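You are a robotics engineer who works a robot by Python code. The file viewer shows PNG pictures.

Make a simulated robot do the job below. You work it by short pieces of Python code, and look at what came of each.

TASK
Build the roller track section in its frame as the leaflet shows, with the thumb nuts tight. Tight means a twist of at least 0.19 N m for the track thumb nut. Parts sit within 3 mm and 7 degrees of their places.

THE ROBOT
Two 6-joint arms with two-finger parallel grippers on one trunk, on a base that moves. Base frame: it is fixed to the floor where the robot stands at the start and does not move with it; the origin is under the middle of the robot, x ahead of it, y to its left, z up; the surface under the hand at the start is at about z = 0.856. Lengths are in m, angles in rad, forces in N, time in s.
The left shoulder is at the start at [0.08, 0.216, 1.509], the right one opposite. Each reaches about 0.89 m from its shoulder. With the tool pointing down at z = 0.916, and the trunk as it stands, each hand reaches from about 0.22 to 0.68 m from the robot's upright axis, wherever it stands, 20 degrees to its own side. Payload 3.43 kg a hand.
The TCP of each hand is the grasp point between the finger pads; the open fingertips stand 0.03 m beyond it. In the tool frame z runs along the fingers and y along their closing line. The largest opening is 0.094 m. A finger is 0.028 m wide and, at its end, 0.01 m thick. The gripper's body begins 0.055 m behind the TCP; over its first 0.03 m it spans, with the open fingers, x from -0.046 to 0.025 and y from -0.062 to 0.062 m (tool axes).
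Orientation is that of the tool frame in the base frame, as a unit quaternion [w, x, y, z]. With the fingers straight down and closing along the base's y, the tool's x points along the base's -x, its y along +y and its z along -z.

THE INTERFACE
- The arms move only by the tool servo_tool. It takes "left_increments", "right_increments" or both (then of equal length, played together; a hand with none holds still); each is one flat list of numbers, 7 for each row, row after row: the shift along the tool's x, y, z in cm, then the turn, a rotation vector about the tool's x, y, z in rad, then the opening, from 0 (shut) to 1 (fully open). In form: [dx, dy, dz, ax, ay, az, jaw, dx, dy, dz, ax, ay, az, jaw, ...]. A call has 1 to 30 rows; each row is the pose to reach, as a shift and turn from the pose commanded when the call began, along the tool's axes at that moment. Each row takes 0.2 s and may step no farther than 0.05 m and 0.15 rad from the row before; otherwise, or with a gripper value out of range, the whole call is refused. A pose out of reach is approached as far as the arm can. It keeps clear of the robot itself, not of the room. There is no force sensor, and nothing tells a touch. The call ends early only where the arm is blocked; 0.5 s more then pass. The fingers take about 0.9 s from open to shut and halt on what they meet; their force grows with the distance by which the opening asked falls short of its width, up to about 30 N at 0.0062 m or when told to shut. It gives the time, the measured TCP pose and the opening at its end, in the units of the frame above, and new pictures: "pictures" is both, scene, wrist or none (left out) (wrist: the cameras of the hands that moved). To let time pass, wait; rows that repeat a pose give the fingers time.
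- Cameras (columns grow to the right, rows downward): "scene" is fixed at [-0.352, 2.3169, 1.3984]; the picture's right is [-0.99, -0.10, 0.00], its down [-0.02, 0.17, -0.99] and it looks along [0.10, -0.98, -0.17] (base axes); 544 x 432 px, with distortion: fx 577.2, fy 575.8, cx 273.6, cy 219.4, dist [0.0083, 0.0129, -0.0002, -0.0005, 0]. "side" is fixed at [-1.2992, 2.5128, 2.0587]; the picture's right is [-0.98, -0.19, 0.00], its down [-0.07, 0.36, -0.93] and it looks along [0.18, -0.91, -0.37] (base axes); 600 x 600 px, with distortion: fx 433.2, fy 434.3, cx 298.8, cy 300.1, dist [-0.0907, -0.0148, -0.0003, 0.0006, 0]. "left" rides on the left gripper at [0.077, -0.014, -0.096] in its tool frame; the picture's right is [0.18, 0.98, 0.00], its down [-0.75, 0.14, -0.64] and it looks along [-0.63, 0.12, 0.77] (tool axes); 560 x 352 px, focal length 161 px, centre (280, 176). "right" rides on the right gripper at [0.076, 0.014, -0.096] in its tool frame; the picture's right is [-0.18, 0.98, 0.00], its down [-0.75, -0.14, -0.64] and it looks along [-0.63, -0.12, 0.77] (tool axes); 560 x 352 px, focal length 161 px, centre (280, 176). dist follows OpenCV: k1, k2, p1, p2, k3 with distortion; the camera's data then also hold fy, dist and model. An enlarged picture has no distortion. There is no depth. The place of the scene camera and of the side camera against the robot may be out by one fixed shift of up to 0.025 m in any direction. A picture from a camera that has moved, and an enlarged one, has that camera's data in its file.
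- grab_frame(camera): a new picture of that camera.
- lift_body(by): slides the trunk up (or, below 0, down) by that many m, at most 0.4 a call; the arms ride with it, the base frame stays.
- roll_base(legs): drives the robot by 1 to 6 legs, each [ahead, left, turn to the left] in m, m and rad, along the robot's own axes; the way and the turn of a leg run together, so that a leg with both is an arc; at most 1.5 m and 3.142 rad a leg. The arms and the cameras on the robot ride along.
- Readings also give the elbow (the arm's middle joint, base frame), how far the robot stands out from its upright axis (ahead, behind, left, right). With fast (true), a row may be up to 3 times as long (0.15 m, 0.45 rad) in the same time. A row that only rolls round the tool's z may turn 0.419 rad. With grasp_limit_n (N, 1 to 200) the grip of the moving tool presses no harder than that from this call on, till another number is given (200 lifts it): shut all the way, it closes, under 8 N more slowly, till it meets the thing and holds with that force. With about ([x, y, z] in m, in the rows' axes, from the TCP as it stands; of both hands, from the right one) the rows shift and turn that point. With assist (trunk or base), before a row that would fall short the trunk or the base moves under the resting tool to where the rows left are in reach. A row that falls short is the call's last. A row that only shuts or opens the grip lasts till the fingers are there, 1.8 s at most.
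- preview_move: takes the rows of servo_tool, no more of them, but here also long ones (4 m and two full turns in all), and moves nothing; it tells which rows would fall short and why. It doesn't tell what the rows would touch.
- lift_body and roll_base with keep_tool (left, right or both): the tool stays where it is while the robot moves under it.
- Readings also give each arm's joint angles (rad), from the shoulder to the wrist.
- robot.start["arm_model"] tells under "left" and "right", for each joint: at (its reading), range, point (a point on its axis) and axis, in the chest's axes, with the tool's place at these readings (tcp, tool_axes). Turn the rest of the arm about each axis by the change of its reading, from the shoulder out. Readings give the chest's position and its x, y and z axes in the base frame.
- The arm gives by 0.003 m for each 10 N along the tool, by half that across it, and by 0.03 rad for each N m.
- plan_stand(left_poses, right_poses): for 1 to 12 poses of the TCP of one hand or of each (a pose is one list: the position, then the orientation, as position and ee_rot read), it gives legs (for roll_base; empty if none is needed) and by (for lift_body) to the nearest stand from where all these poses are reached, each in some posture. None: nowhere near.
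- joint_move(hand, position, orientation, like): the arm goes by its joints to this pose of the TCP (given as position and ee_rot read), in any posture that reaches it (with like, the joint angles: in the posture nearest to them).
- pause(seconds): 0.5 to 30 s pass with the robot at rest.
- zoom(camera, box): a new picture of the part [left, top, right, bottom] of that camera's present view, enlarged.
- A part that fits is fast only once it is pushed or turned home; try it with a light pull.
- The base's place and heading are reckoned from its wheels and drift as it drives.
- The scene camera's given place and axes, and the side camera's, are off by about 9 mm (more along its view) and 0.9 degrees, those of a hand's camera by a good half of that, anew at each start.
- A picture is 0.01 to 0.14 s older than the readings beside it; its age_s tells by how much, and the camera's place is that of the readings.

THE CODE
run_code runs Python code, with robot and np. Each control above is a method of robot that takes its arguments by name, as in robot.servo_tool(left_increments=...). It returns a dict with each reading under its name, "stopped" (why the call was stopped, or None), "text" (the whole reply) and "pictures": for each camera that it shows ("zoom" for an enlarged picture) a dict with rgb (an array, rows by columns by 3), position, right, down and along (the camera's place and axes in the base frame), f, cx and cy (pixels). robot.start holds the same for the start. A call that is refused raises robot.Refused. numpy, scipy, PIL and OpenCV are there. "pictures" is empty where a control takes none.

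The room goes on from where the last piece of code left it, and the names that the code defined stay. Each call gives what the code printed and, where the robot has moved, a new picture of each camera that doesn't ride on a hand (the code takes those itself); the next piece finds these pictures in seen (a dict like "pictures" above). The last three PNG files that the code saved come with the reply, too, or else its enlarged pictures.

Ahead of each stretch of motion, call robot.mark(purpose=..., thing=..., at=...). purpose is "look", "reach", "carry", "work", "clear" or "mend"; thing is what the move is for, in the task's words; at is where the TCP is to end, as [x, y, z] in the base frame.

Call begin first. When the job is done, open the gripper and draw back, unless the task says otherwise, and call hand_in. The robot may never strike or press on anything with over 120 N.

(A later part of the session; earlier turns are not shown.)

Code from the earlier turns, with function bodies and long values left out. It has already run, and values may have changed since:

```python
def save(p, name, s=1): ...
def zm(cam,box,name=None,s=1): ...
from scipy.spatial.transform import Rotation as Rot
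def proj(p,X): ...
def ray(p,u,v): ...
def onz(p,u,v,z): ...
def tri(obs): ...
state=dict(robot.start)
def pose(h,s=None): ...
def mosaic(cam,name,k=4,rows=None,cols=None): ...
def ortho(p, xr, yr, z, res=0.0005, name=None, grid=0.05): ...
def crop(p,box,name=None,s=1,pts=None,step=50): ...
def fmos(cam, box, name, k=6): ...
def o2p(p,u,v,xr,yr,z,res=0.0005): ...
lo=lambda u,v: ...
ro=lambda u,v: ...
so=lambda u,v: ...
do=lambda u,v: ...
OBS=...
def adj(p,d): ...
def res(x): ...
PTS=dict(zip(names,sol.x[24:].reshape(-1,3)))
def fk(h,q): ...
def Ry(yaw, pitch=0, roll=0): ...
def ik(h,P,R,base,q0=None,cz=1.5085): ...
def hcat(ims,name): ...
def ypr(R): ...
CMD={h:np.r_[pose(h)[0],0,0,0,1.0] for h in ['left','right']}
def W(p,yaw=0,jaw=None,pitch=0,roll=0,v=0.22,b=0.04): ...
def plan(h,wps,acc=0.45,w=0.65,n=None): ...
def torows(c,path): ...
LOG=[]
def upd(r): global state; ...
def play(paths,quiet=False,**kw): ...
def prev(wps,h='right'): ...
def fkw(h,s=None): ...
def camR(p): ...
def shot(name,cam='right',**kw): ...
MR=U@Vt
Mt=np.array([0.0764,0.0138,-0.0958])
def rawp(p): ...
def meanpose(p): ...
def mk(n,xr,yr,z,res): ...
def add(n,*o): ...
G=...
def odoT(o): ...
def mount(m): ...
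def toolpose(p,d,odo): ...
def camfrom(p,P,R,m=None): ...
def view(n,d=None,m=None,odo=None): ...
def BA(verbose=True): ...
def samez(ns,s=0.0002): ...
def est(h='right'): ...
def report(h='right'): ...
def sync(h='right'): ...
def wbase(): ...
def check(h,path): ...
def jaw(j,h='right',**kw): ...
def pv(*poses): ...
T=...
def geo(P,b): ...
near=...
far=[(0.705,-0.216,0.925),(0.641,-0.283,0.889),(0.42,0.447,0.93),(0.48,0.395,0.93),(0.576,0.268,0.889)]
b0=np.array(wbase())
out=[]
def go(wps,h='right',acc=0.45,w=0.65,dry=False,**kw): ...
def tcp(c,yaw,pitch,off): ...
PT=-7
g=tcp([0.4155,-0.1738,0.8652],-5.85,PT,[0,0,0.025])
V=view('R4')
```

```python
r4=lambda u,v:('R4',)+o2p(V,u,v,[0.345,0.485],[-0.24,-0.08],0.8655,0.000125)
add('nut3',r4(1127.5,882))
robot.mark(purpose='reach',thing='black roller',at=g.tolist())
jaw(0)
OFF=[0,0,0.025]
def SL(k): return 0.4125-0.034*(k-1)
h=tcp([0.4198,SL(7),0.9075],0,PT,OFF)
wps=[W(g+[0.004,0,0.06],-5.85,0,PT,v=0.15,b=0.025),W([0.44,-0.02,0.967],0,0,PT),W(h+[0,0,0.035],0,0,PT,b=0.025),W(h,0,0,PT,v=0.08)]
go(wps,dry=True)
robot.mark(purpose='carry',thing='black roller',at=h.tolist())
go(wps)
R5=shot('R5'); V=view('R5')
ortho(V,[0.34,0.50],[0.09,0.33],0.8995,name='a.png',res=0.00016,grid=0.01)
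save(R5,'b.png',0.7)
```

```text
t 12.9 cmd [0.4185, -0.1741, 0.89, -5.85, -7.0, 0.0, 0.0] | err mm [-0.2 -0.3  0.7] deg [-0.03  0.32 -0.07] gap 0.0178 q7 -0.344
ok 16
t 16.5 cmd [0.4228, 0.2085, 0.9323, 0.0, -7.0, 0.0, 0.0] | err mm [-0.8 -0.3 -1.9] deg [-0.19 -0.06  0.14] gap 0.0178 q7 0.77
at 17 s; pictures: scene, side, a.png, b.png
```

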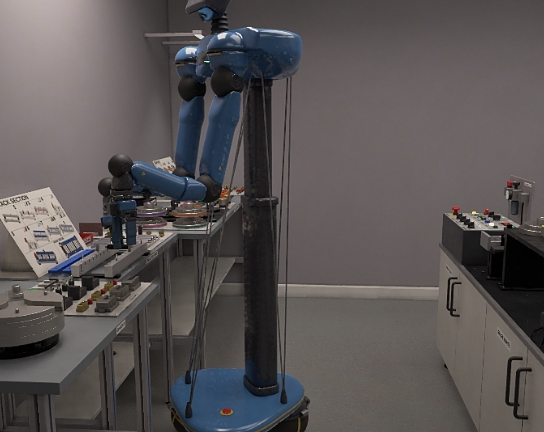

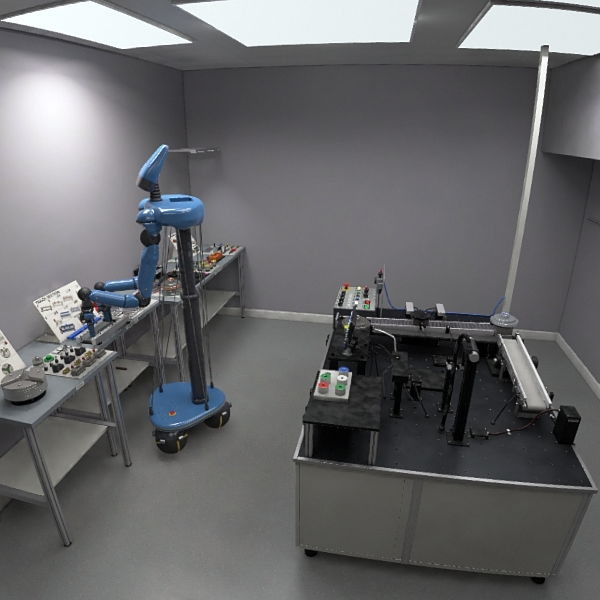

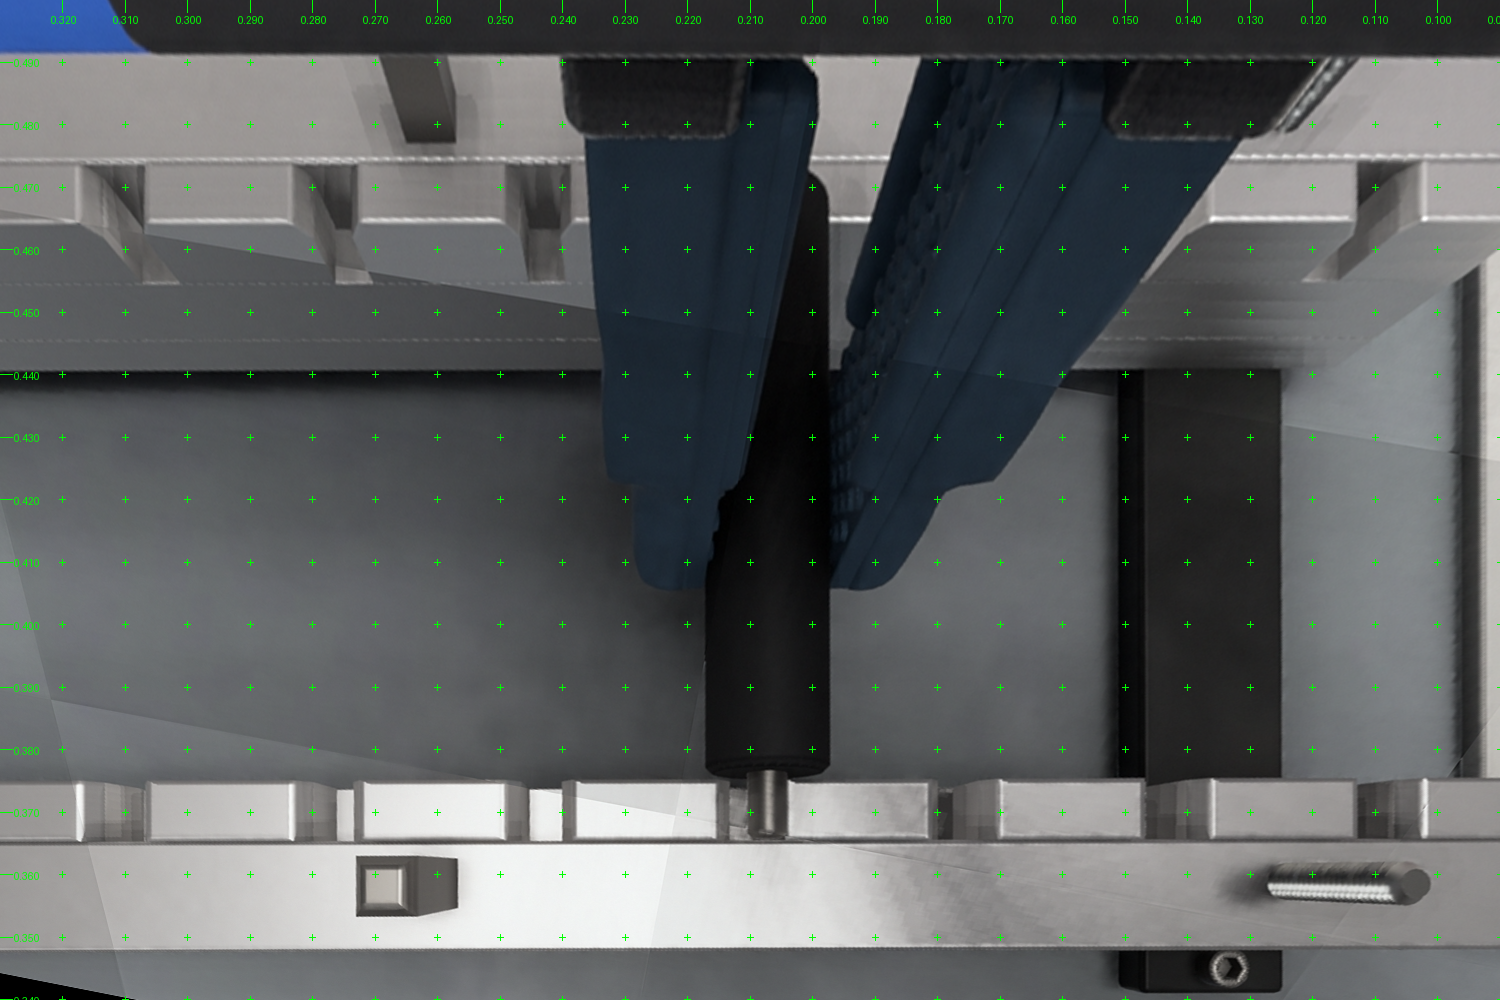

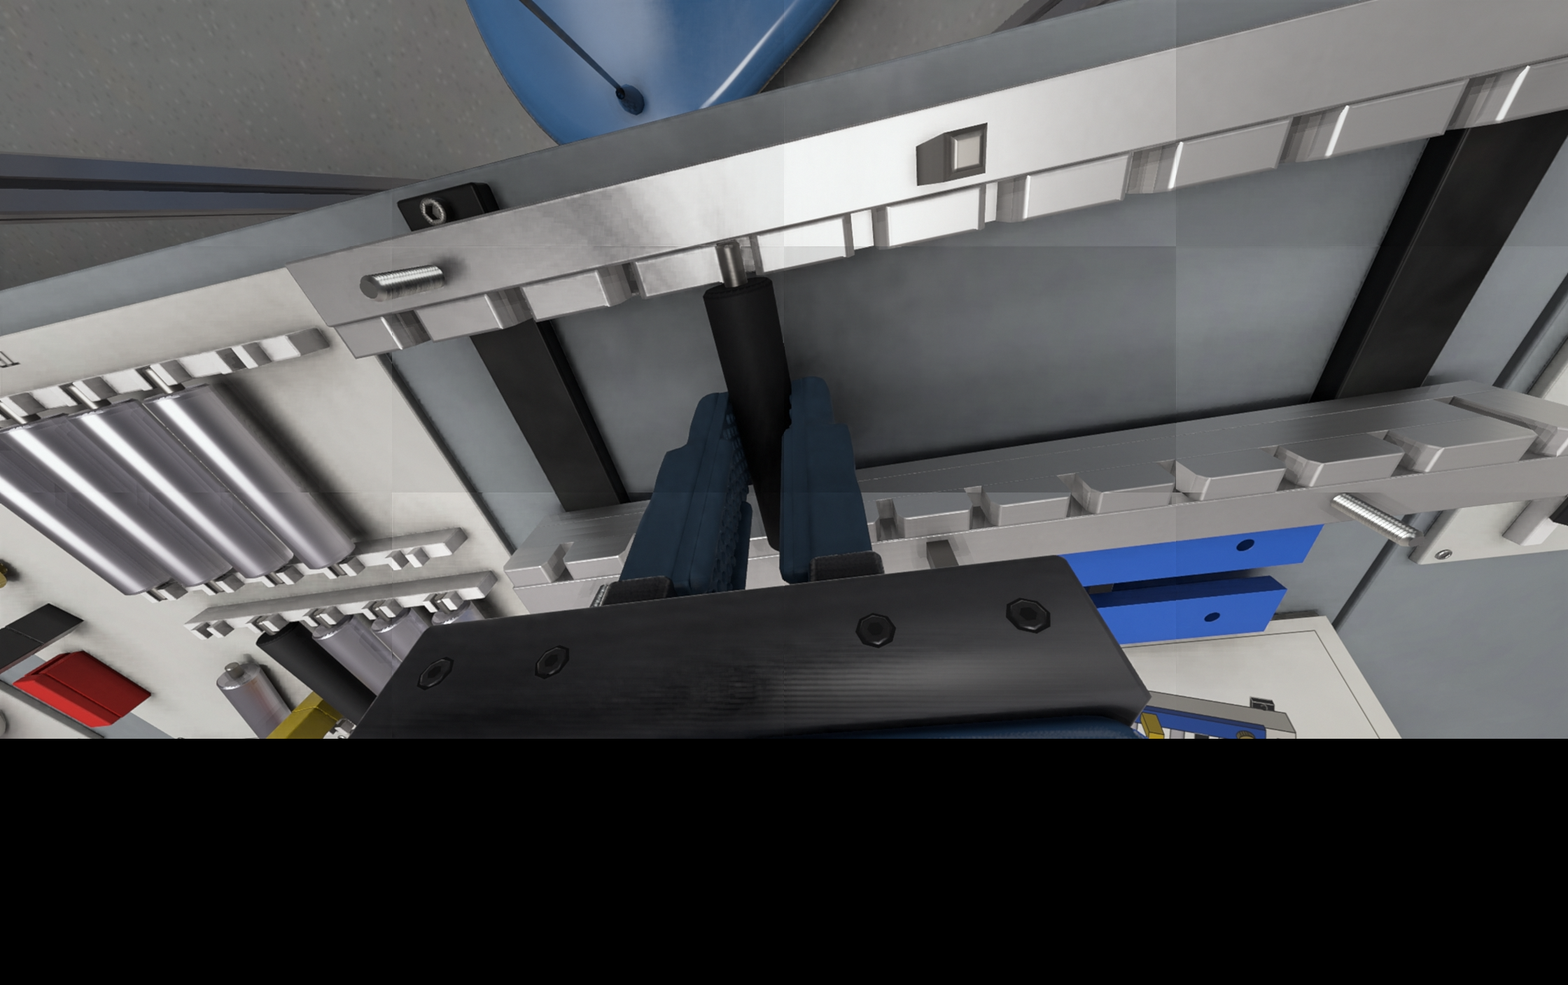

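```python
def mko(n,V,xr,yr,z,res): return lambda u,v:(n,)+o2p(V,u,v,xr,yr,z,res)
r5=mko('R5',V,[0.34,0.50],[0.09,0.33],0.8995,0.00016)
add('NRt',r5(1413,885)); add('NRb',r5(1281,885)); add('NPt',r5(384.5,887)); add('FLt',('R5',1409/0.7,534/0.7)); add('FLb',('R5',1341/0.7,501/0.7))
add('nsL',('R5',1245/0.7,545/0.7)); add('fsL',('R5',1212.5/0.7,616.5/0.7))
BA()
for n in ['FLb','FRb','NLb','NRb','FLt','NRt','FPt','NPt','nsL','nsR','fsL','fsR','nut3','scrE']: print(n,np.round(PTS[n],4))
V=view('R5'); print(V['TP'][0],ypr(V['TP'][1]),V['position'])
ZR=np.mean([PTS[n][2] for n in ['FLb','FRb','NLb','NRb']]); print(ZR)
def zoomview(V,X,half=45,cam='right'):
    # fresh 6x zoom about world point X, with the refined pose of view V
    c=proj(V,X)*160.75/V['f']; w,hh=560/6,352/6
    x0=float(np.clip(c[0]-w/2,0,560-w)); y0=float(np.clip(c[1]-hh/2,0,352-hh))
    p=zm(cam,[x0,y0,x0+w,y0+hh]); q=dict(V); q.update(rgb=p['rgb'],f=p['f'],cx=p['cx'],cy=p['cy']); return q
Z=zoomview(V,[0.372,0.209,ZR])
ortho(Z,[0.355,0.39],[0.18,0.24],ZR,name='a.png',res=0.00005,grid=0.005)
ortho(V,[0.43,0.495],[0.225,0.47],ZR,name='b.png',res=0.00015,grid=0.01)
ortho(V,[0.345,0.385],[0.225,0.47],ZR,name='c.png',res=0.00015,grid=0.01)
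```

```text
mount [-2.14  5.95 -0.36  9.11  3.8  -0.37] +- [0.43 0.41 0.64 2.24 2.42 1.62]
odo [ -0.59  -6.63 -13.84] +- [0.54 0.56 1.32] fing [ 0.95 14.   29.91]
fing [-0.1 -0.3  0.3  1.2  0.3  0.2 -0.8 -2.5 -0.1 -0.5  0.2  1.5  0.2  0.7]
D0 23 rms 0.70 [-12.   -9.1   3.7  -4.2   4.   -2.7] []
L0 11 rms 1.58 [-0.2  1.6  1.7 -0.1 -4.5  2.2] [('FLb', np.float64(3.8)), ('FLt', np.float64(3.2))]
R0 16 rms 0.41 [-0.2 -0.1  0.4  0.6  0.1 -0.8] []
R1 14 rms 0.47 [ 0.4  0.6  0.2  1.4 -0.9  0.2] []
R2 11 rms 0.75 [-0.2 -0.7 -0.8 -0.6  0.7 -0.7] []
R3 9 rms 0.74 [-0.1  0.   0.3 -0.3  0.  -0.1] []
R4 1 rms 0.14 [ 0.2  0.2 -0.1  0.  -0.  -0. ] []
R5 7 rms 3.92 [-0.1 -0.2  0.1 -0.2  0.1 -0.1] [('FLt', np.float64(10.2))]
S0 24 rms 1.06 [-17.4 -14.1  -4.2   7.6  -4.  -12.3] [('sens', np.float64(3.7))]
FLb [0.4803 0.3968 0.9002]
FRb [0.4796 0.1265 0.8999]
NLb [0.3589 0.3959 0.8996]
NRb [0.3583 0.1246 0.8997]
FLt [0.4802 0.3965 0.9215]
NRt [0.3586 0.1243 0.9224]
FPt [0.4806 0.2612 0.9265]
NPt [0.3584 0.2602 0.9266]
nsL [0.5273 0.405  0.8695]
Traceback (most recent call last):
  File "code23", line 7, in <module>
    for n in ['FLb','FRb','NLb','NRb','FLt','NRt','FPt','NPt','nsL','nsR','fsL','fsR','nut3','scrE']: print(n,np.round(PTS[n],4))
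                                                                                                                       ~~~^^^
KeyError: 'nsR'
at 17 s; pictures: none, as the robot has not moved
```

```python
for n in ['FLt','FLb']: OBS[n]=[o for o in OBS[n] if o[0]!='R5']
BA()
for n in ['FLb','FRb','NLb','NRb','FLt','NRt','FPt','NPt','nsL','fsL','fsR','nut3','scrE']: print(n,np.round(PTS[n],4))
V=view('R5'); print(V['TP'][0],ypr(V['TP'][1]),V['position'])
ZR=np.mean([PTS[n][2] for n in ['FLb','FRb','NLb','NRb']]); print(ZR)
def zoomview(V,X,half=45,cam='right'):
    # fresh 6x zoom about world point X, with the refined pose of view V
    c=proj(V,X)*160.75/V['f']; w,hh=560/6,352/6
    x0=float(np.clip(c[0]-w/2,0,560-w)); y0=float(np.clip(c[1]-hh/2,0,352-hh))
    p=zm(cam,[x0,y0,x0+w,y0+hh]); q=dict(V); q.update(rgb=p['rgb'],f=p['f'],cx=p['cx'],cy=p['cy']); return q
Z=zoomview(V,[0.372,0.209,ZR])
ortho(Z,[0.355,0.39],[0.18,0.24],ZR,name='a.png',res=0.00005,grid=0.005)
ortho(V,[0.43,0.495],[0.225,0.47],ZR,name='b.png',res=0.00015,grid=0.01)
ortho(V,[0.345,0.385],[0.225,0.47],ZR,name='c.png',res=0.00015,grid=0.01)
```

```text
mount [-2.1   5.92 -0.19  8.96  3.2  -0.47] +- [0.44 0.41 0.65 2.29 2.47 1.64]
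odo [ -0.53  -6.65 -13.76] +- [0.54 0.56 1.32] fing [ 0.93 14.   29.96]
fing [-0.1 -0.3  0.2  1.2  0.3  0.2 -0.8 -2.5 -0.  -0.5  0.3  1.5  0.2  0.7]
D0 23 rms 0.70 [-11.   -9.6   3.6  -4.3   4.2  -2.8] []
L0 11 rms 0.45 [ 0.2  1.6  2.4 -0.3 -1.9  2.5] []
R0 16 rms 0.42 [-0.2 -0.1  0.4  0.6  0.2 -0.8] []
R1 14 rms 0.47 [ 0.4  0.6  0.2  1.4 -0.8  0.2] []
R2 11 rms 0.75 [-0.2 -0.7 -0.8 -0.6  0.7 -0.6] []
R3 9 rms 0.73 [-0.2  0.   0.3 -0.3  0.1 -0.1] []
R4 1 rms 0.13 [ 0.2  0.2 -0.1  0.  -0.   0. ] []
R5 5 rms 0.23 [-0.1 -0.2 -0.  -0.2 -0.1 -0.1] []
S0 24 rms 0.98 [-17.6 -14.6  -3.7   7.6  -3.6 -12. ] [('sens', np.float64(3.7))]
FLb [0.4799 0.397  0.8998]
FRb [0.4798 0.1263 0.9   ]
NLb [0.3585 0.3964 0.8997]
NRb [0.3583 0.125  0.8998]
FLt [0.4802 0.3967 0.9228]
NRt [0.3586 0.1249 0.9228]
FPt [0.4808 0.2613 0.9266]
NPt [0.3584 0.2601 0.9267]
nsL [0.5272 0.4049 0.8695]
fsL [0.5751 0.4054 0.8695]
fsR [0.5745 0.134  0.8695]
nut3 [ 0.3744 -0.218   0.8705]
scrE [ 0.3519 -0.3147  0.8561]
[0.4222533  0.20780223 0.93069365] [-0.22670831 -7.06010807  0.13280486] [0.36039673 0.22752032 1.03513479]
0.8998401028719216
at 17 s; pictures: a.png, b.png, c.png
```

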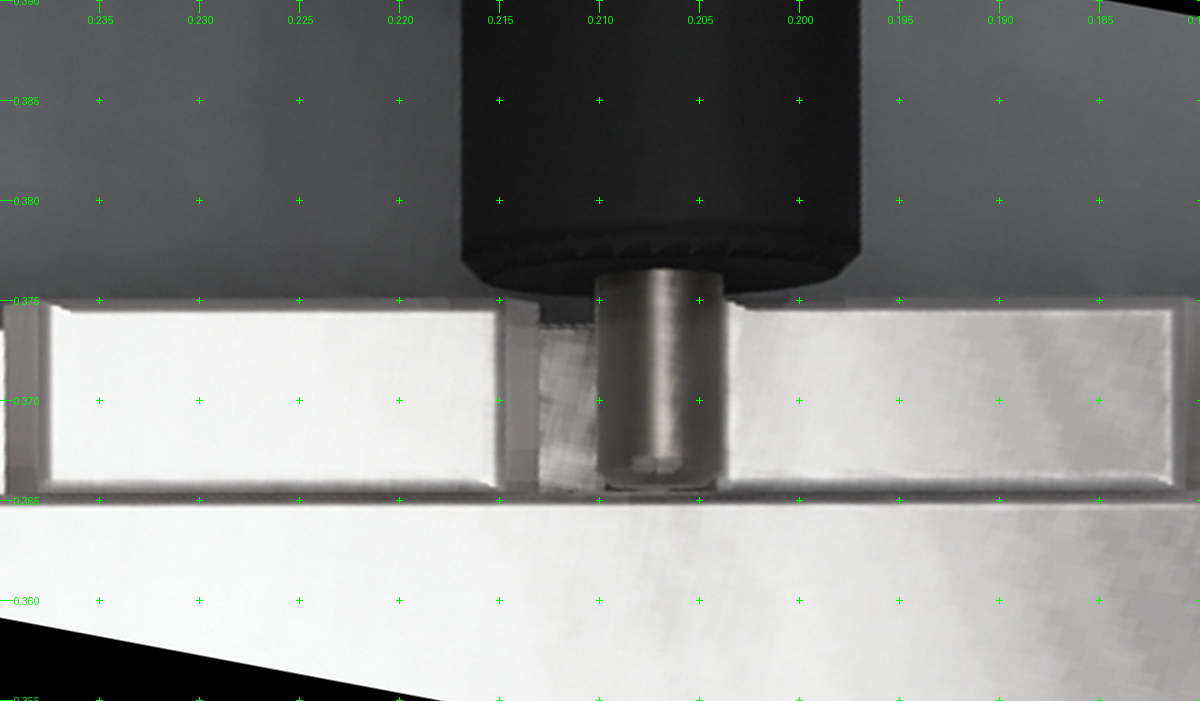

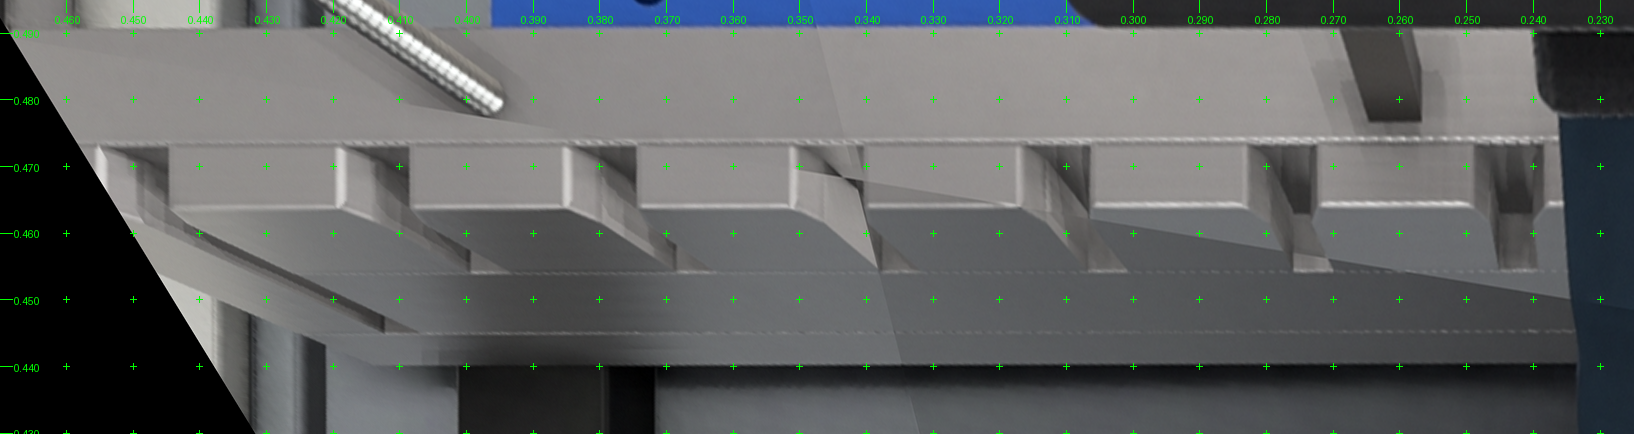

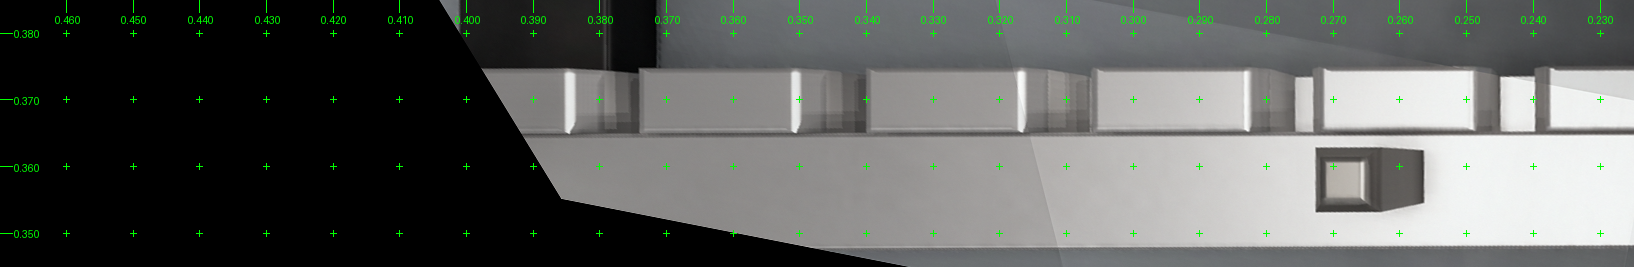

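```python
c=CMD['right'][:3].copy(); d=np.array([0.001,0.0015,0])
e=c+d+[0,0,-0.0163]
robot.mark(purpose='carry',thing='black roller',at=e.tolist())
go([W(c+d+[0,0,-0.0015],0.25,0,PT,v=0.04,b=0.001),W(e,0.25,0,PT,v=0.04)])
R6=shot('R6'); V=view('R6')
ortho(V,[0.34,0.50],[0.13,0.29],ZR,name='a.png',res=0.00016,grid=0.01)
Z=zoomview(V,[0.372,0.209,ZR])
ortho(Z,[0.355,0.39],[0.18,0.24],ZR,name='b.png',res=0.00005,grid=0.005)
p=zm('scene',[85,225,145,273],'c.png',2)
```

```text
t 17.5 cmd [0.4238, 0.21, 0.916, 0.25, -7.0, 0.0, 0.0] | err mm [-1.   0.   0.1] deg [-0.17 -0.22  0.27] gap 0.0178 q7 0.761
at 18 s; pictures: scene, side, a.png, b.png, c.png
```

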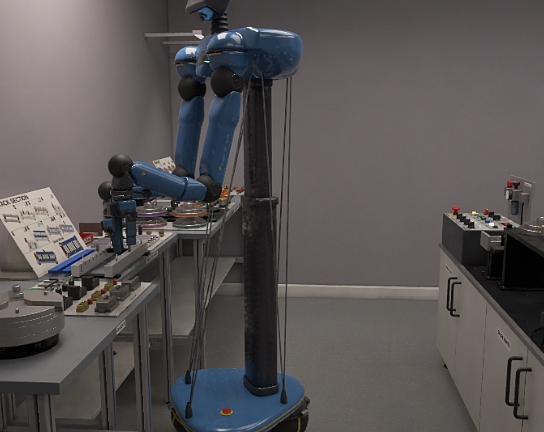

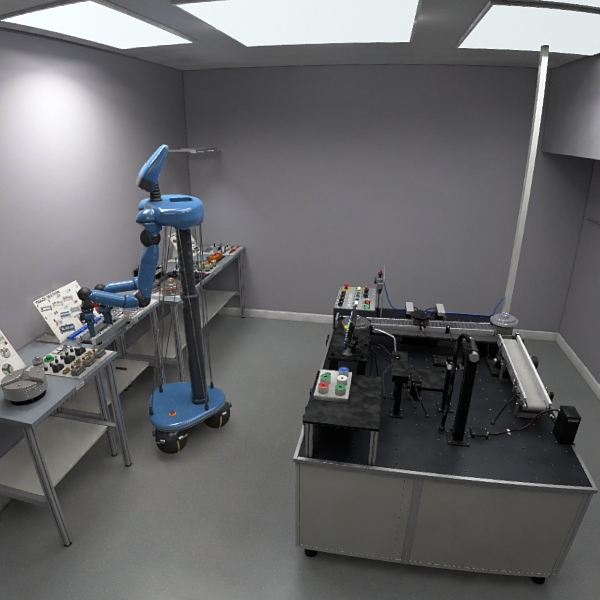

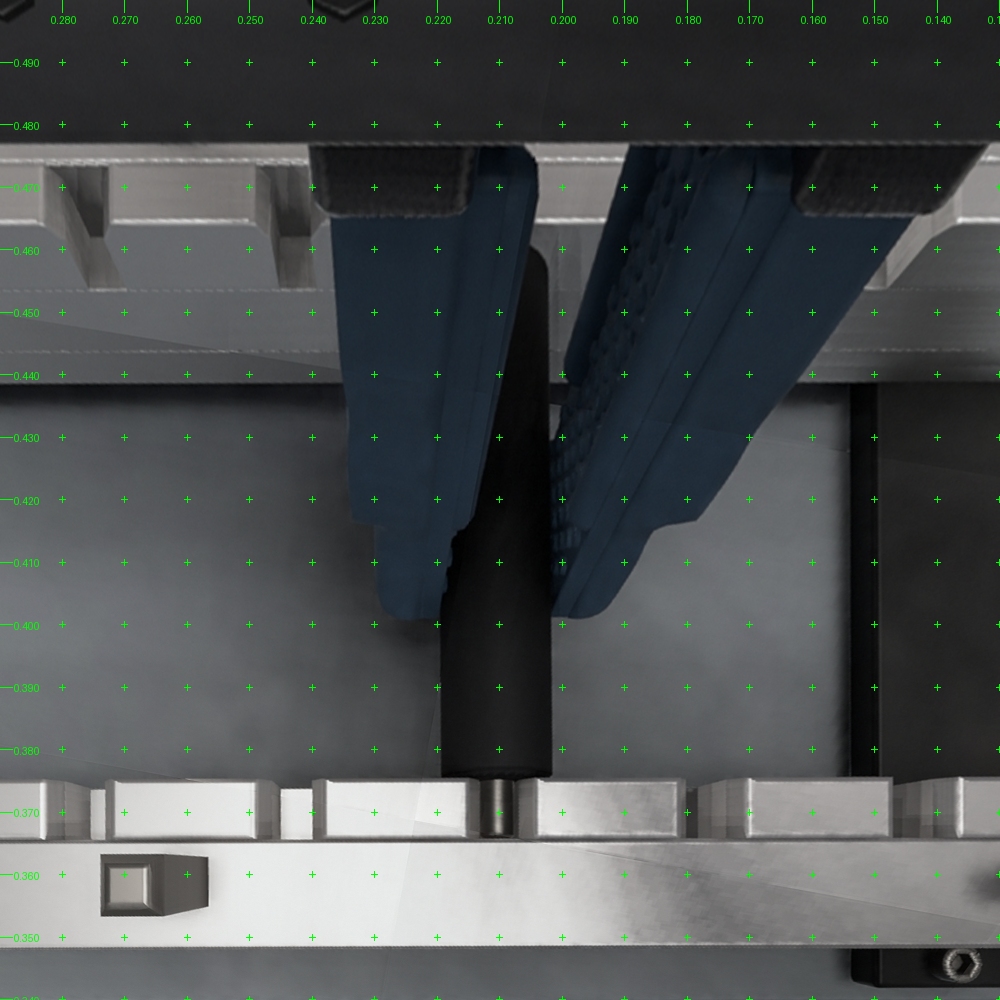

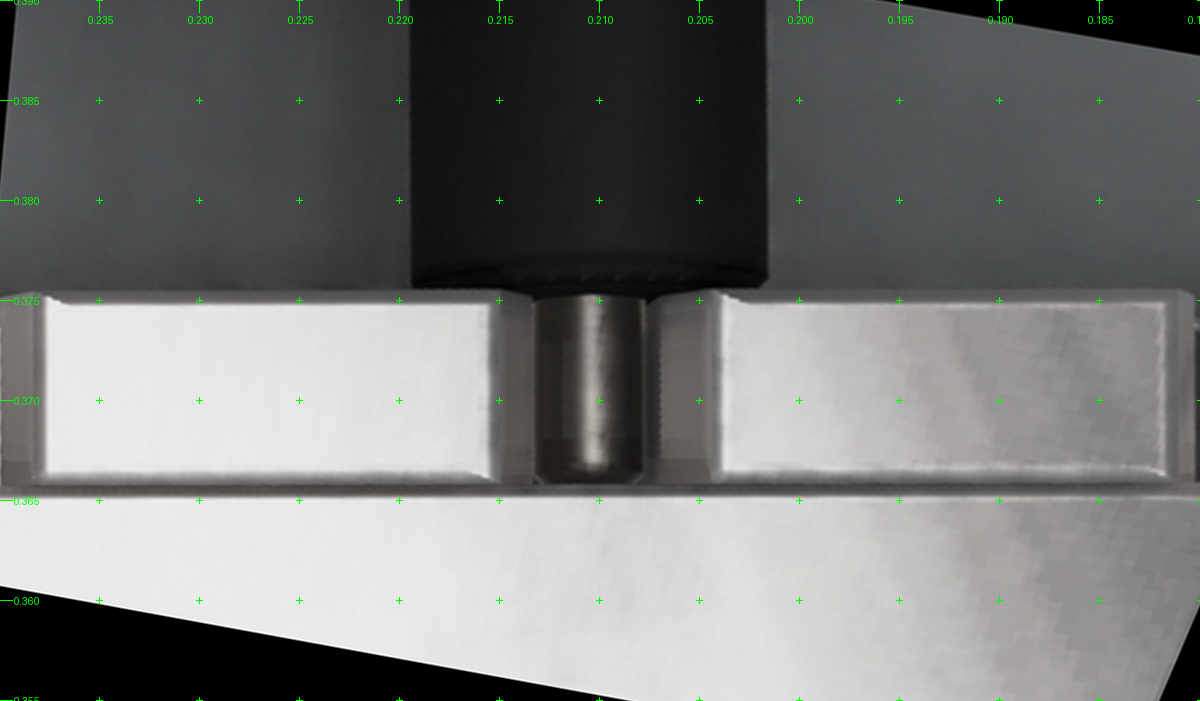

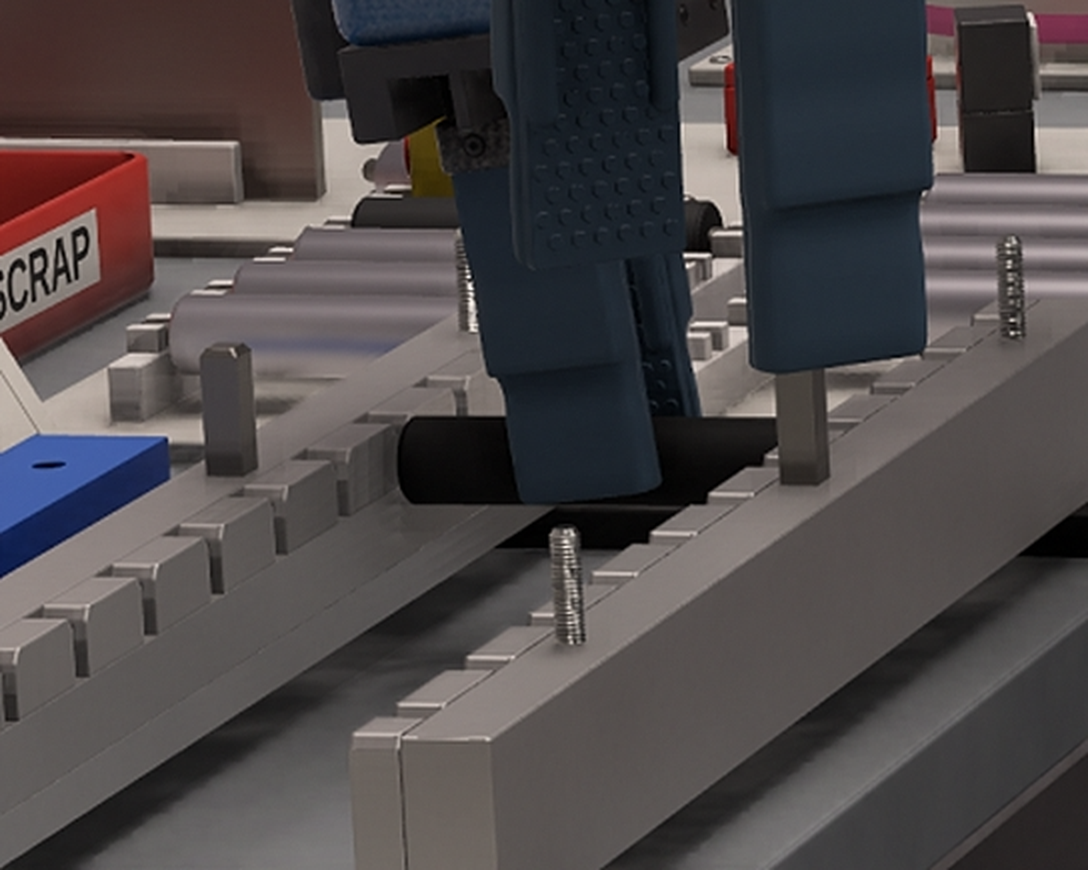

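```python
ortho(view('R2'),[0.355,0.62],[-0.16,0.04],0.8745,name='a.png',res=0.0002,grid=0.01)
ortho(view('R1'),[0.44,0.65],[-0.23,0.04],0.8745,name='b.png',res=0.0002,grid=0.01)
S=view('S0'); 
pts=[proj(S,[x,y,z]) for x,y in [(0.3665,-0.021),(0.3665,-0.059),(0.4965,0.0165),(0.4965,-0.0215),(0.4965,-0.0595)] for z in (0.8715,0.8775)]
crop(S,[480,160,780,280],'c.png',5,pts)
```

```text
at 18 s; pictures: a.png, b.png, c.png
```

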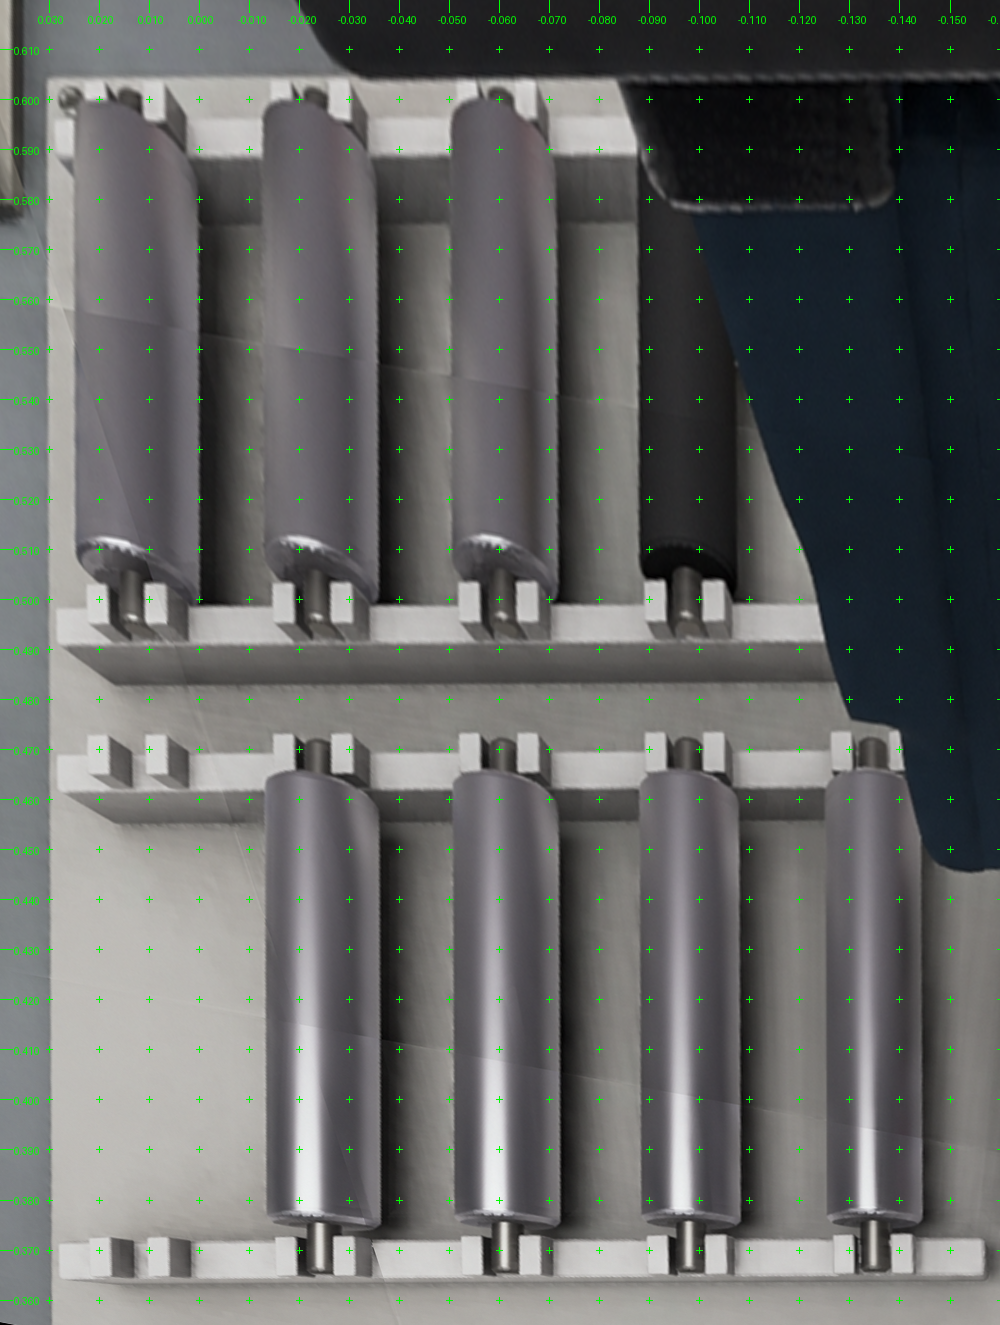

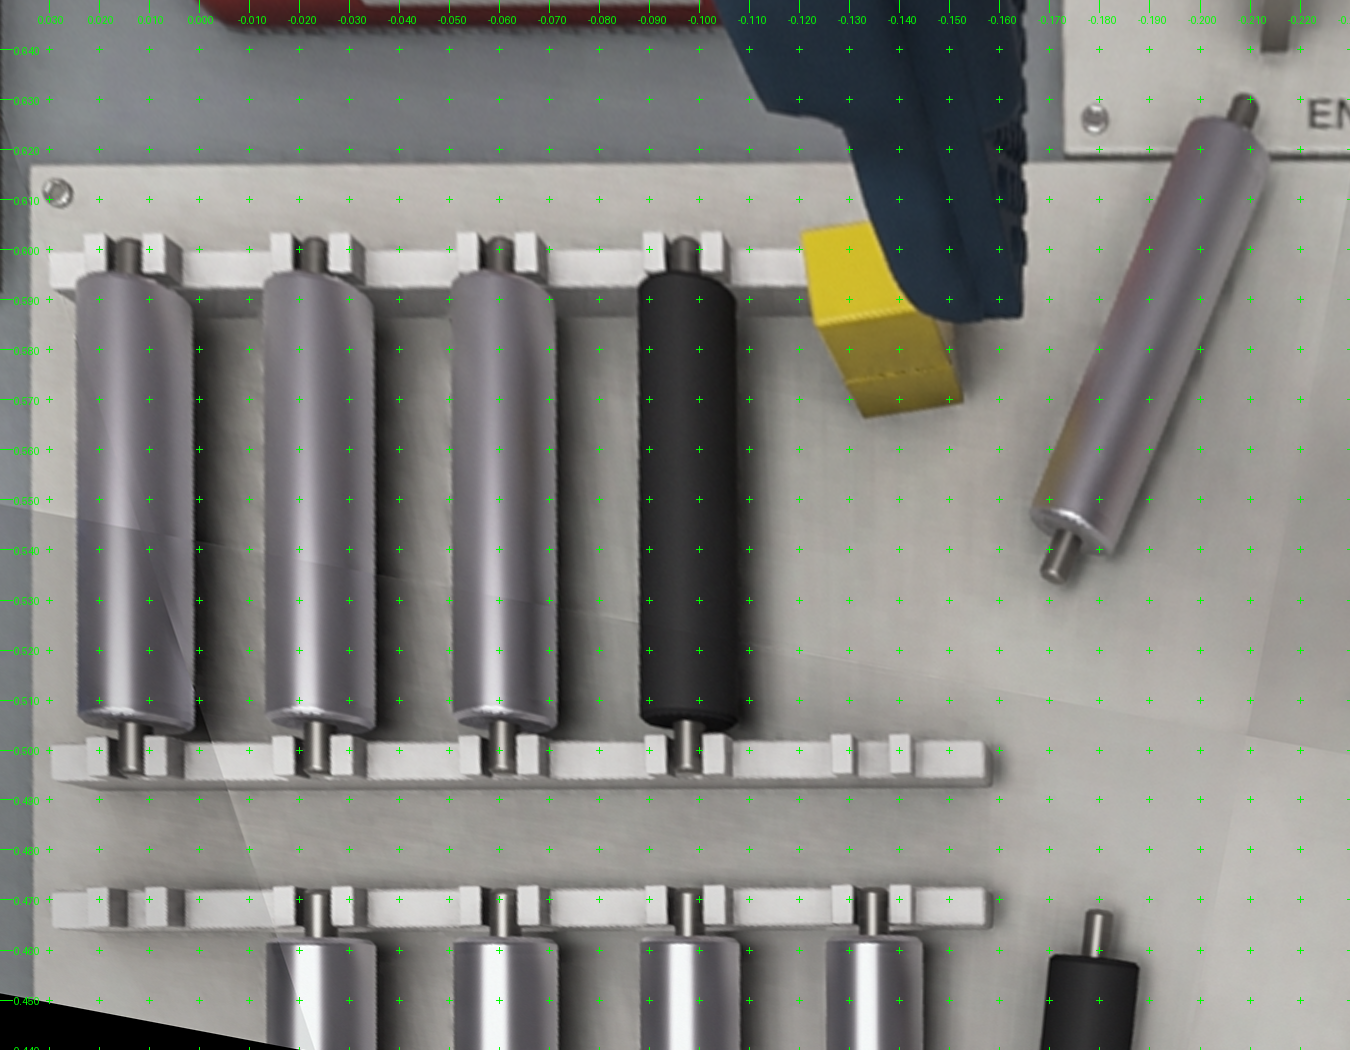

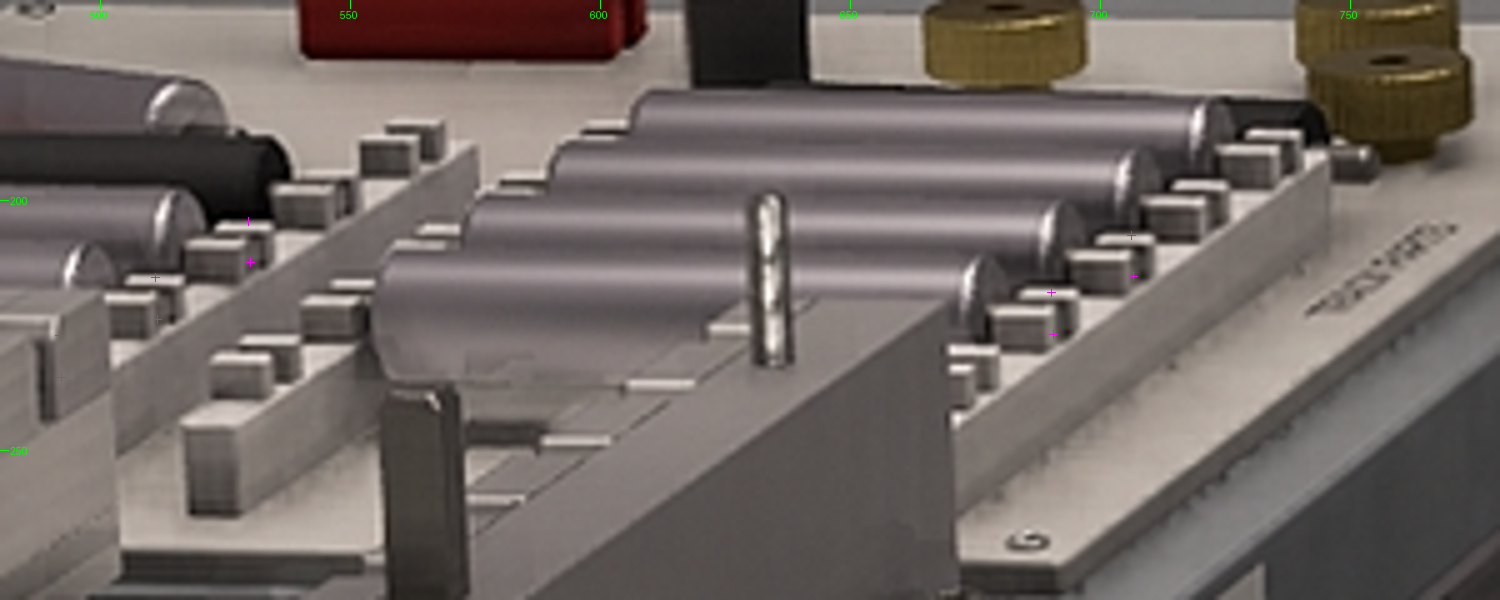

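```python
def SL(k): return 0.2097+0.03398*(7-k)
OFF=[0,0,0.0245]
def fetch(cen,yaw,thing,open_=0.285,mid=None,first_open=0.255):
    c=CMD['right'].copy()
    robot.mark(purpose='clear',thing='roller',at=(c[:3]+[0,0,0.045]).tolist())
    g=tcp(cen,yaw,PT,OFF)
    wps=[W(c[:3]+[0,0,0.052],c[3],first_open,PT,v=0.15,b=0.022)]+(mid or [])+[W([g[0],g[1],max(g[2]+0.055,0.95)],yaw,open_,PT,b=0.025),W(g,yaw,open_,PT,v=0.1)]
    CMD['right'][6]=first_open; go(wps,dry=True); CMD['right'][6]=c[6]
    jaw(first_open,quiet=True)
    robot.mark(purpose='reach',thing=thing,at=g.tolist())
    go(wps); return g
def carry(k,thing,mid=None,dx=0.0):
    c=CMD['right'].copy(); h=tcp([0.4208+dx,SL(k)+0.0003,0.9072],0.25,PT,OFF)
    wps=[W(c[:3]+[0.002,0,0.058],c[3],0,PT,v=0.15,b=0.025)]+(mid or [])+[W(h+[0,0,0.035],0.25,0,PT,b=0.022),W(h,0.25,0,PT,v=0.08)]
    go(wps,dry=True)
    jaw(0)
    robot.mark(purpose='carry',thing=thing,at=h.tolist())
    go(wps)
def lookslot(k,name,files=('a.png','b.png')):
    p=shot(name); V=view(name); y=SL(k)
    Z=zoomview(V,[0.372,y,ZR])
    ortho(Z,[0.355,0.39],[y-0.03,y+0.03],ZR,name=files[0],res=0.00005,grid=0.005)
    ortho(V,[0.34,0.50],[y-0.10,y+0.10],ZR,name=files[1],res=0.0002,grid=0.01)
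    print('cam',np.round(V['position'],4),'slot y',y); return V
g=fetch([0.5487,-0.0973,0.8725],0,'black roller',mid=[W([0.47,0.05,0.968],0,0.285,PT)])
R7=shot('R7'); ortho(view('R7'),[0.47,0.62],[-0.17,-0.02],0.8725,name='c.png',res=0.00015,grid=0.01)
```

```text
ok 16
t 22.1 cmd [0.5517, -0.0973, 0.8968, 0.0, -7.0, 0.0, 0.285] | err mm [-3.7 -2.5  1.4] deg [-0.1  -0.13  0.12] gap 0.0269 q7 -0.126
at 22 s; pictures: scene, side, c.png
```

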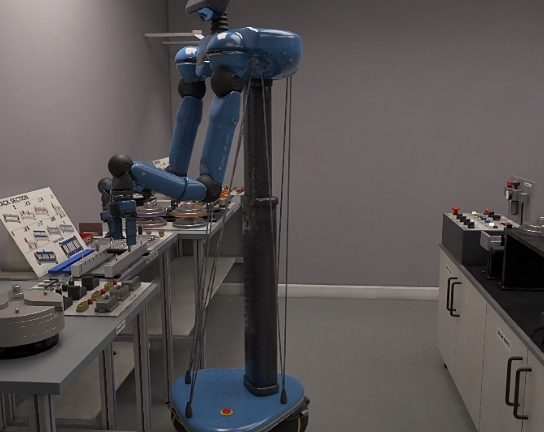

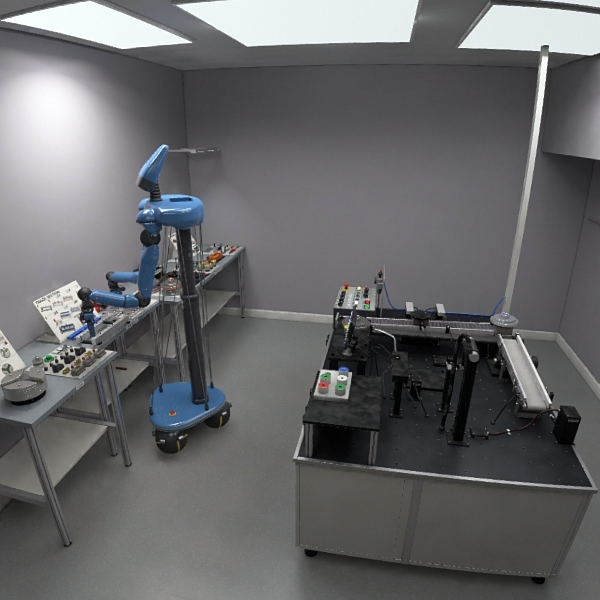

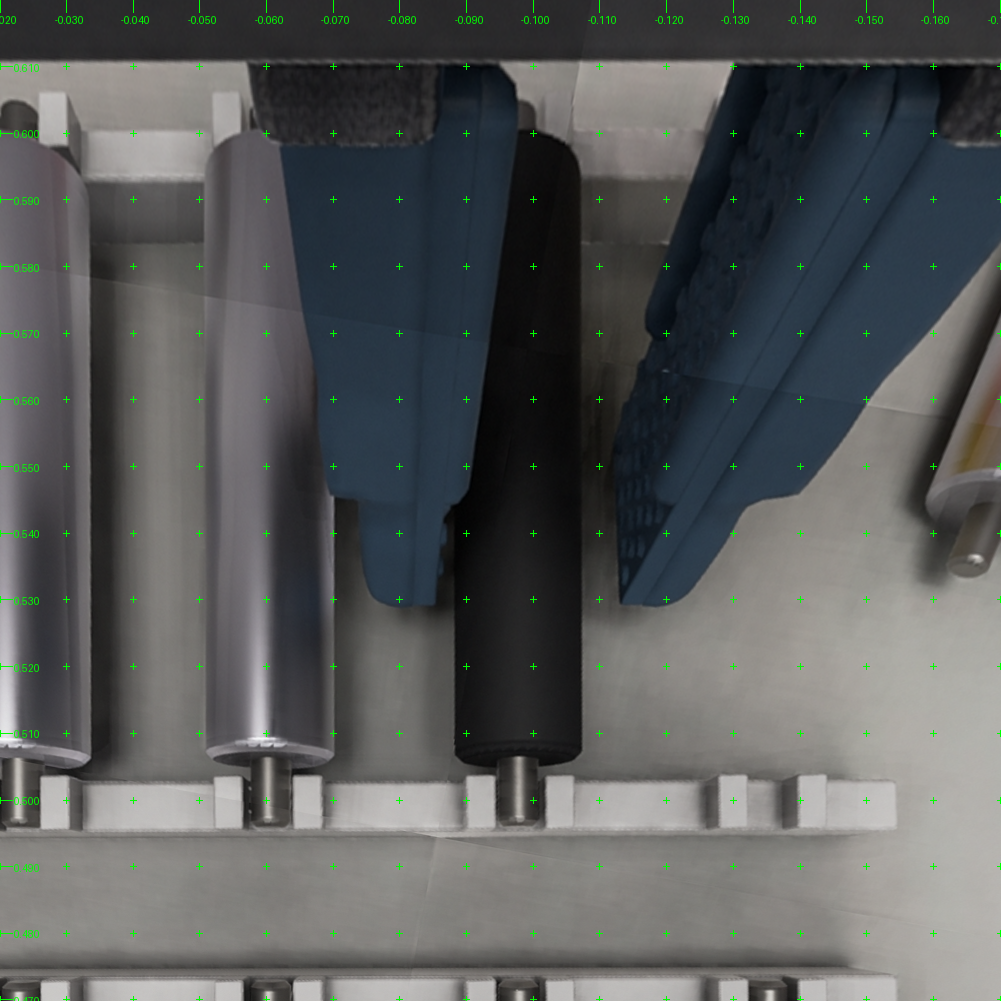

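```python
def estof(s,h='right'):
    Ro,to=odoT(G['odo']); P,R=pose(h,s); Pf,Rf=fkw(h,s)
    return Ro@P+to,Ro@Pf+to, Ro@Rot.from_matrix([R,Rf]).mean().as_matrix()
for s,c in LOG[3:]:
    P,Pf,R=estof(s); c=c['right']
    print(s['time_s'],np.round(c[:4],4),np.round((P-c[:3])*1e3,1),np.round((Pf-c[:3])*1e3,1),np.round(ypr(R)-c[3:6],2),s['robot x, y, heading'],s['chest position'],s['chest axes'][0],s['chest axes'][2])
V=view('R7'); Rt=camR(R7)@MR.T; Ro,to=odoT(G['odo']); print(Ro@(R7['raw']['position']-Rt@Mt)+to)
print(state['text'])
```

```text
10.7 [ 0.4155 -0.1738  0.8895 -5.85  ] [ 3.2 -7.6 59.3] [ 1.3 -5.4 58.7] [ 1.98 -0.14  0.  ] [0.0019, 0.1048, 0.515] [-0.0004, 0.1028, 1.5075] [0.8685, 0.4957, -0.0002] [0.0001, 0.0002, 1.0]
12.1 [ 0.4185 -0.1741  0.89   -5.85  ] [-0.5 -0.7 -0. ] [-1.3  1.6 -1.1] [-0.07  0.23  0.07] [0.0019, 0.1048, 0.515] [-0.0005, 0.1027, 1.5075] [0.8685, 0.4957, -0.0001] [0.0001, 0.0001, 1.0]
12.9 [ 0.4185 -0.1741  0.89   -5.85  ] [ 0.  -0.5  1.2] [-0.4 -0.1  0.1] [-0.01  0.32 -0.07] [0.0019, 0.1048, 0.515] [-0.0007, 0.1025, 1.5076] [0.8685, 0.4956, 0.0] [0.0, 0.0, 1.0]
16.5 [0.4228 0.2085 0.9323 0.    ] [-0.4 -1.1 -1.8] [-1.2  0.3 -1.9] [-0.17 -0.06  0.14] [0.0019, 0.1048, 0.515] [-0.0005, 0.1026, 1.5075] [0.8685, 0.4957, -0.0001] [0.0001, 0.0, 1.0]
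17.5 [0.4238 0.21   0.916  0.25  ] [-0.2 -0.2 -0.2] [-1.8  0.2  0.4] [-0.17 -0.22  0.27] [0.002, 0.1049, 0.515] [-0.0003, 0.1032, 1.5076] [0.8684, 0.4958, -0.0004] [0.0002, 0.0004, 1.0]
18.4 [0.4238 0.21   0.916  0.25  ] [-2.1 -1.8 -0.3] [-2.  -2.6 -0.7] [-0.13  0.28  0.18] [0.0019, 0.1047, 0.515] [0.0008, 0.1019, 1.5082] [0.8686, 0.4956, -0.0001] [0.0002, -0.0001, 1.0]
22.1 [ 0.5517 -0.0973  0.8968  0.    ] [-3.5 -2.8  2.1] [-4.  -2.1  0.8] [-0.1  -0.13  0.12] [0.002, 0.1048, 0.515] [0.0008, 0.1021, 1.5082] [0.8685, 0.4957, -0.0002] [0.0002, 0.0001, 1.0]
[ 0.5474367  -0.09900429  0.89691541]
time_s: 22.1
left_position: [0.2437, 0.608, 1.0426]
left_ee_rot: [0.001, -0.361, 0.933, -0.002]
left_finger_gap: 0.094
left_joint angles: [0.265, 0.147, 0.0, 1.834, 0.003, -1.981, -0.044]
left_elbow: [0.0259, 0.3923, 1.1564]
right_position: [0.55, -0.0917, 0.8989]
right_ee_rot: [-0.063, -0.006, 0.998, 0.001]
right_finger_gap: 0.0269
right_joint angles: [0.632, 0.134, 0.0, 1.386, -0.014, -1.642, -0.126]
right_elbow: [0.2622, -0.057, 1.1533]
right joints allow a turn about the tool's z of: [3.142, -2.793]
trunk travel left (down, up): [-0.84, 0.0]
robot x, y, heading: [0.002, 0.1048, 0.515]
stands out: [0.511, 0.391, 0.383, 0.508]
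chest position: [0.0008, 0.1021, 1.5082]
chest axes: [[0.8685, 0.4957, -0.0002], [-0.4957, 0.8685, 0.0], [0.0002, 0.0001, 1.0]]
at 22 s; pictures: none, as the robot has not moved
```

```python
def est3():
    p=robot.grab_frame(camera='right')['pictures']['right']; Rt=camR(p)@MR.T; Pt=p['position']-Rt@Mt
    Ro,to=odoT(G['odo']); P,R=pose('right'); Pf,Rf=fkw('right')
    return Ro@(P+Pf+Pt)/3+to, Ro@Rot.from_matrix([R,Rf,Rt]).mean().as_matrix()
def resync(kp=None,kr=0.5,show=True):
    P,R=est3(); c=CMD['right']; dp=P-c[:3]; dr=(ypr(R)-c[3:6]+180)%360-180
    if kp is None: kp=1.0 if np.linalg.norm(dp)>0.0016 else 0.5
    c[:3]+=kp*dp; c[3:6]+=kr*dr
    if show: print('resync',np.round(dp*1e3,1),np.round(dr,2))
def fetch(cen,yaw,thing,open_=0.285,mid=None,first_open=0.255):
    c=CMD['right'].copy()
    robot.mark(purpose='clear',thing='roller',at=(c[:3]+[0,0,0.045]).tolist())
    g=tcp(cen,yaw,PT,OFF)
    wps=[W(c[:3]+[0,0,0.052],c[3],first_open,PT,v=0.15,b=0.022)]+(mid or [])+[W([g[0],g[1],max(g[2]+0.055,0.95)],yaw,open_,PT,b=0.025),W(g,yaw,open_,PT,v=0.1)]
    CMD['right'][6]=first_open; go(wps,dry=True); CMD['right'][6]=c[6]
    jaw(first_open); resync()
    robot.mark(purpose='reach',thing=thing,at=g.tolist())
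    go(wps); return g
resync()
robot.mark(purpose='reach',thing='black roller',at=g.tolist())
go([W(g,0,0.285,PT,v=0.04)])
carry(3,'black roller',mid=[W([0.47,0.05,0.968],0,0,PT)])
V=lookslot(3,'R8')
```

```text
resync [-3.9 -2.2  1. ] [-0.1  -0.1   0.12]
t 22.8 cmd [0.5517, -0.0973, 0.8968, 0.0, -7.0, 0.0, 0.285] | err mm [ 3.  -0.2  0.2] deg [-0.09 -0.13  0.09] gap 0.0269 q7 -0.119
ok 18
t 23.6 cmd [0.5517, -0.0973, 0.8968, 0.0, -7.0, 0.0, 0.0] | err mm [ 2.  -0.4  0.6] deg [-0.07  0.25  0.14] gap 0.0178 q7 -0.12
t 27.6 cmd [0.4238, 0.3459, 0.9315, 0.25, -7.0, 0.0, 0.0] | err mm [2.5 0.4 1.5] deg [-0.24  0.62  0.27] gap 0.0178 q7 0.965
cam [0.3633 0.366  1.0366] slot y 0.34562000000000004
at 28 s; pictures: scene, side, a.png, b.png
```

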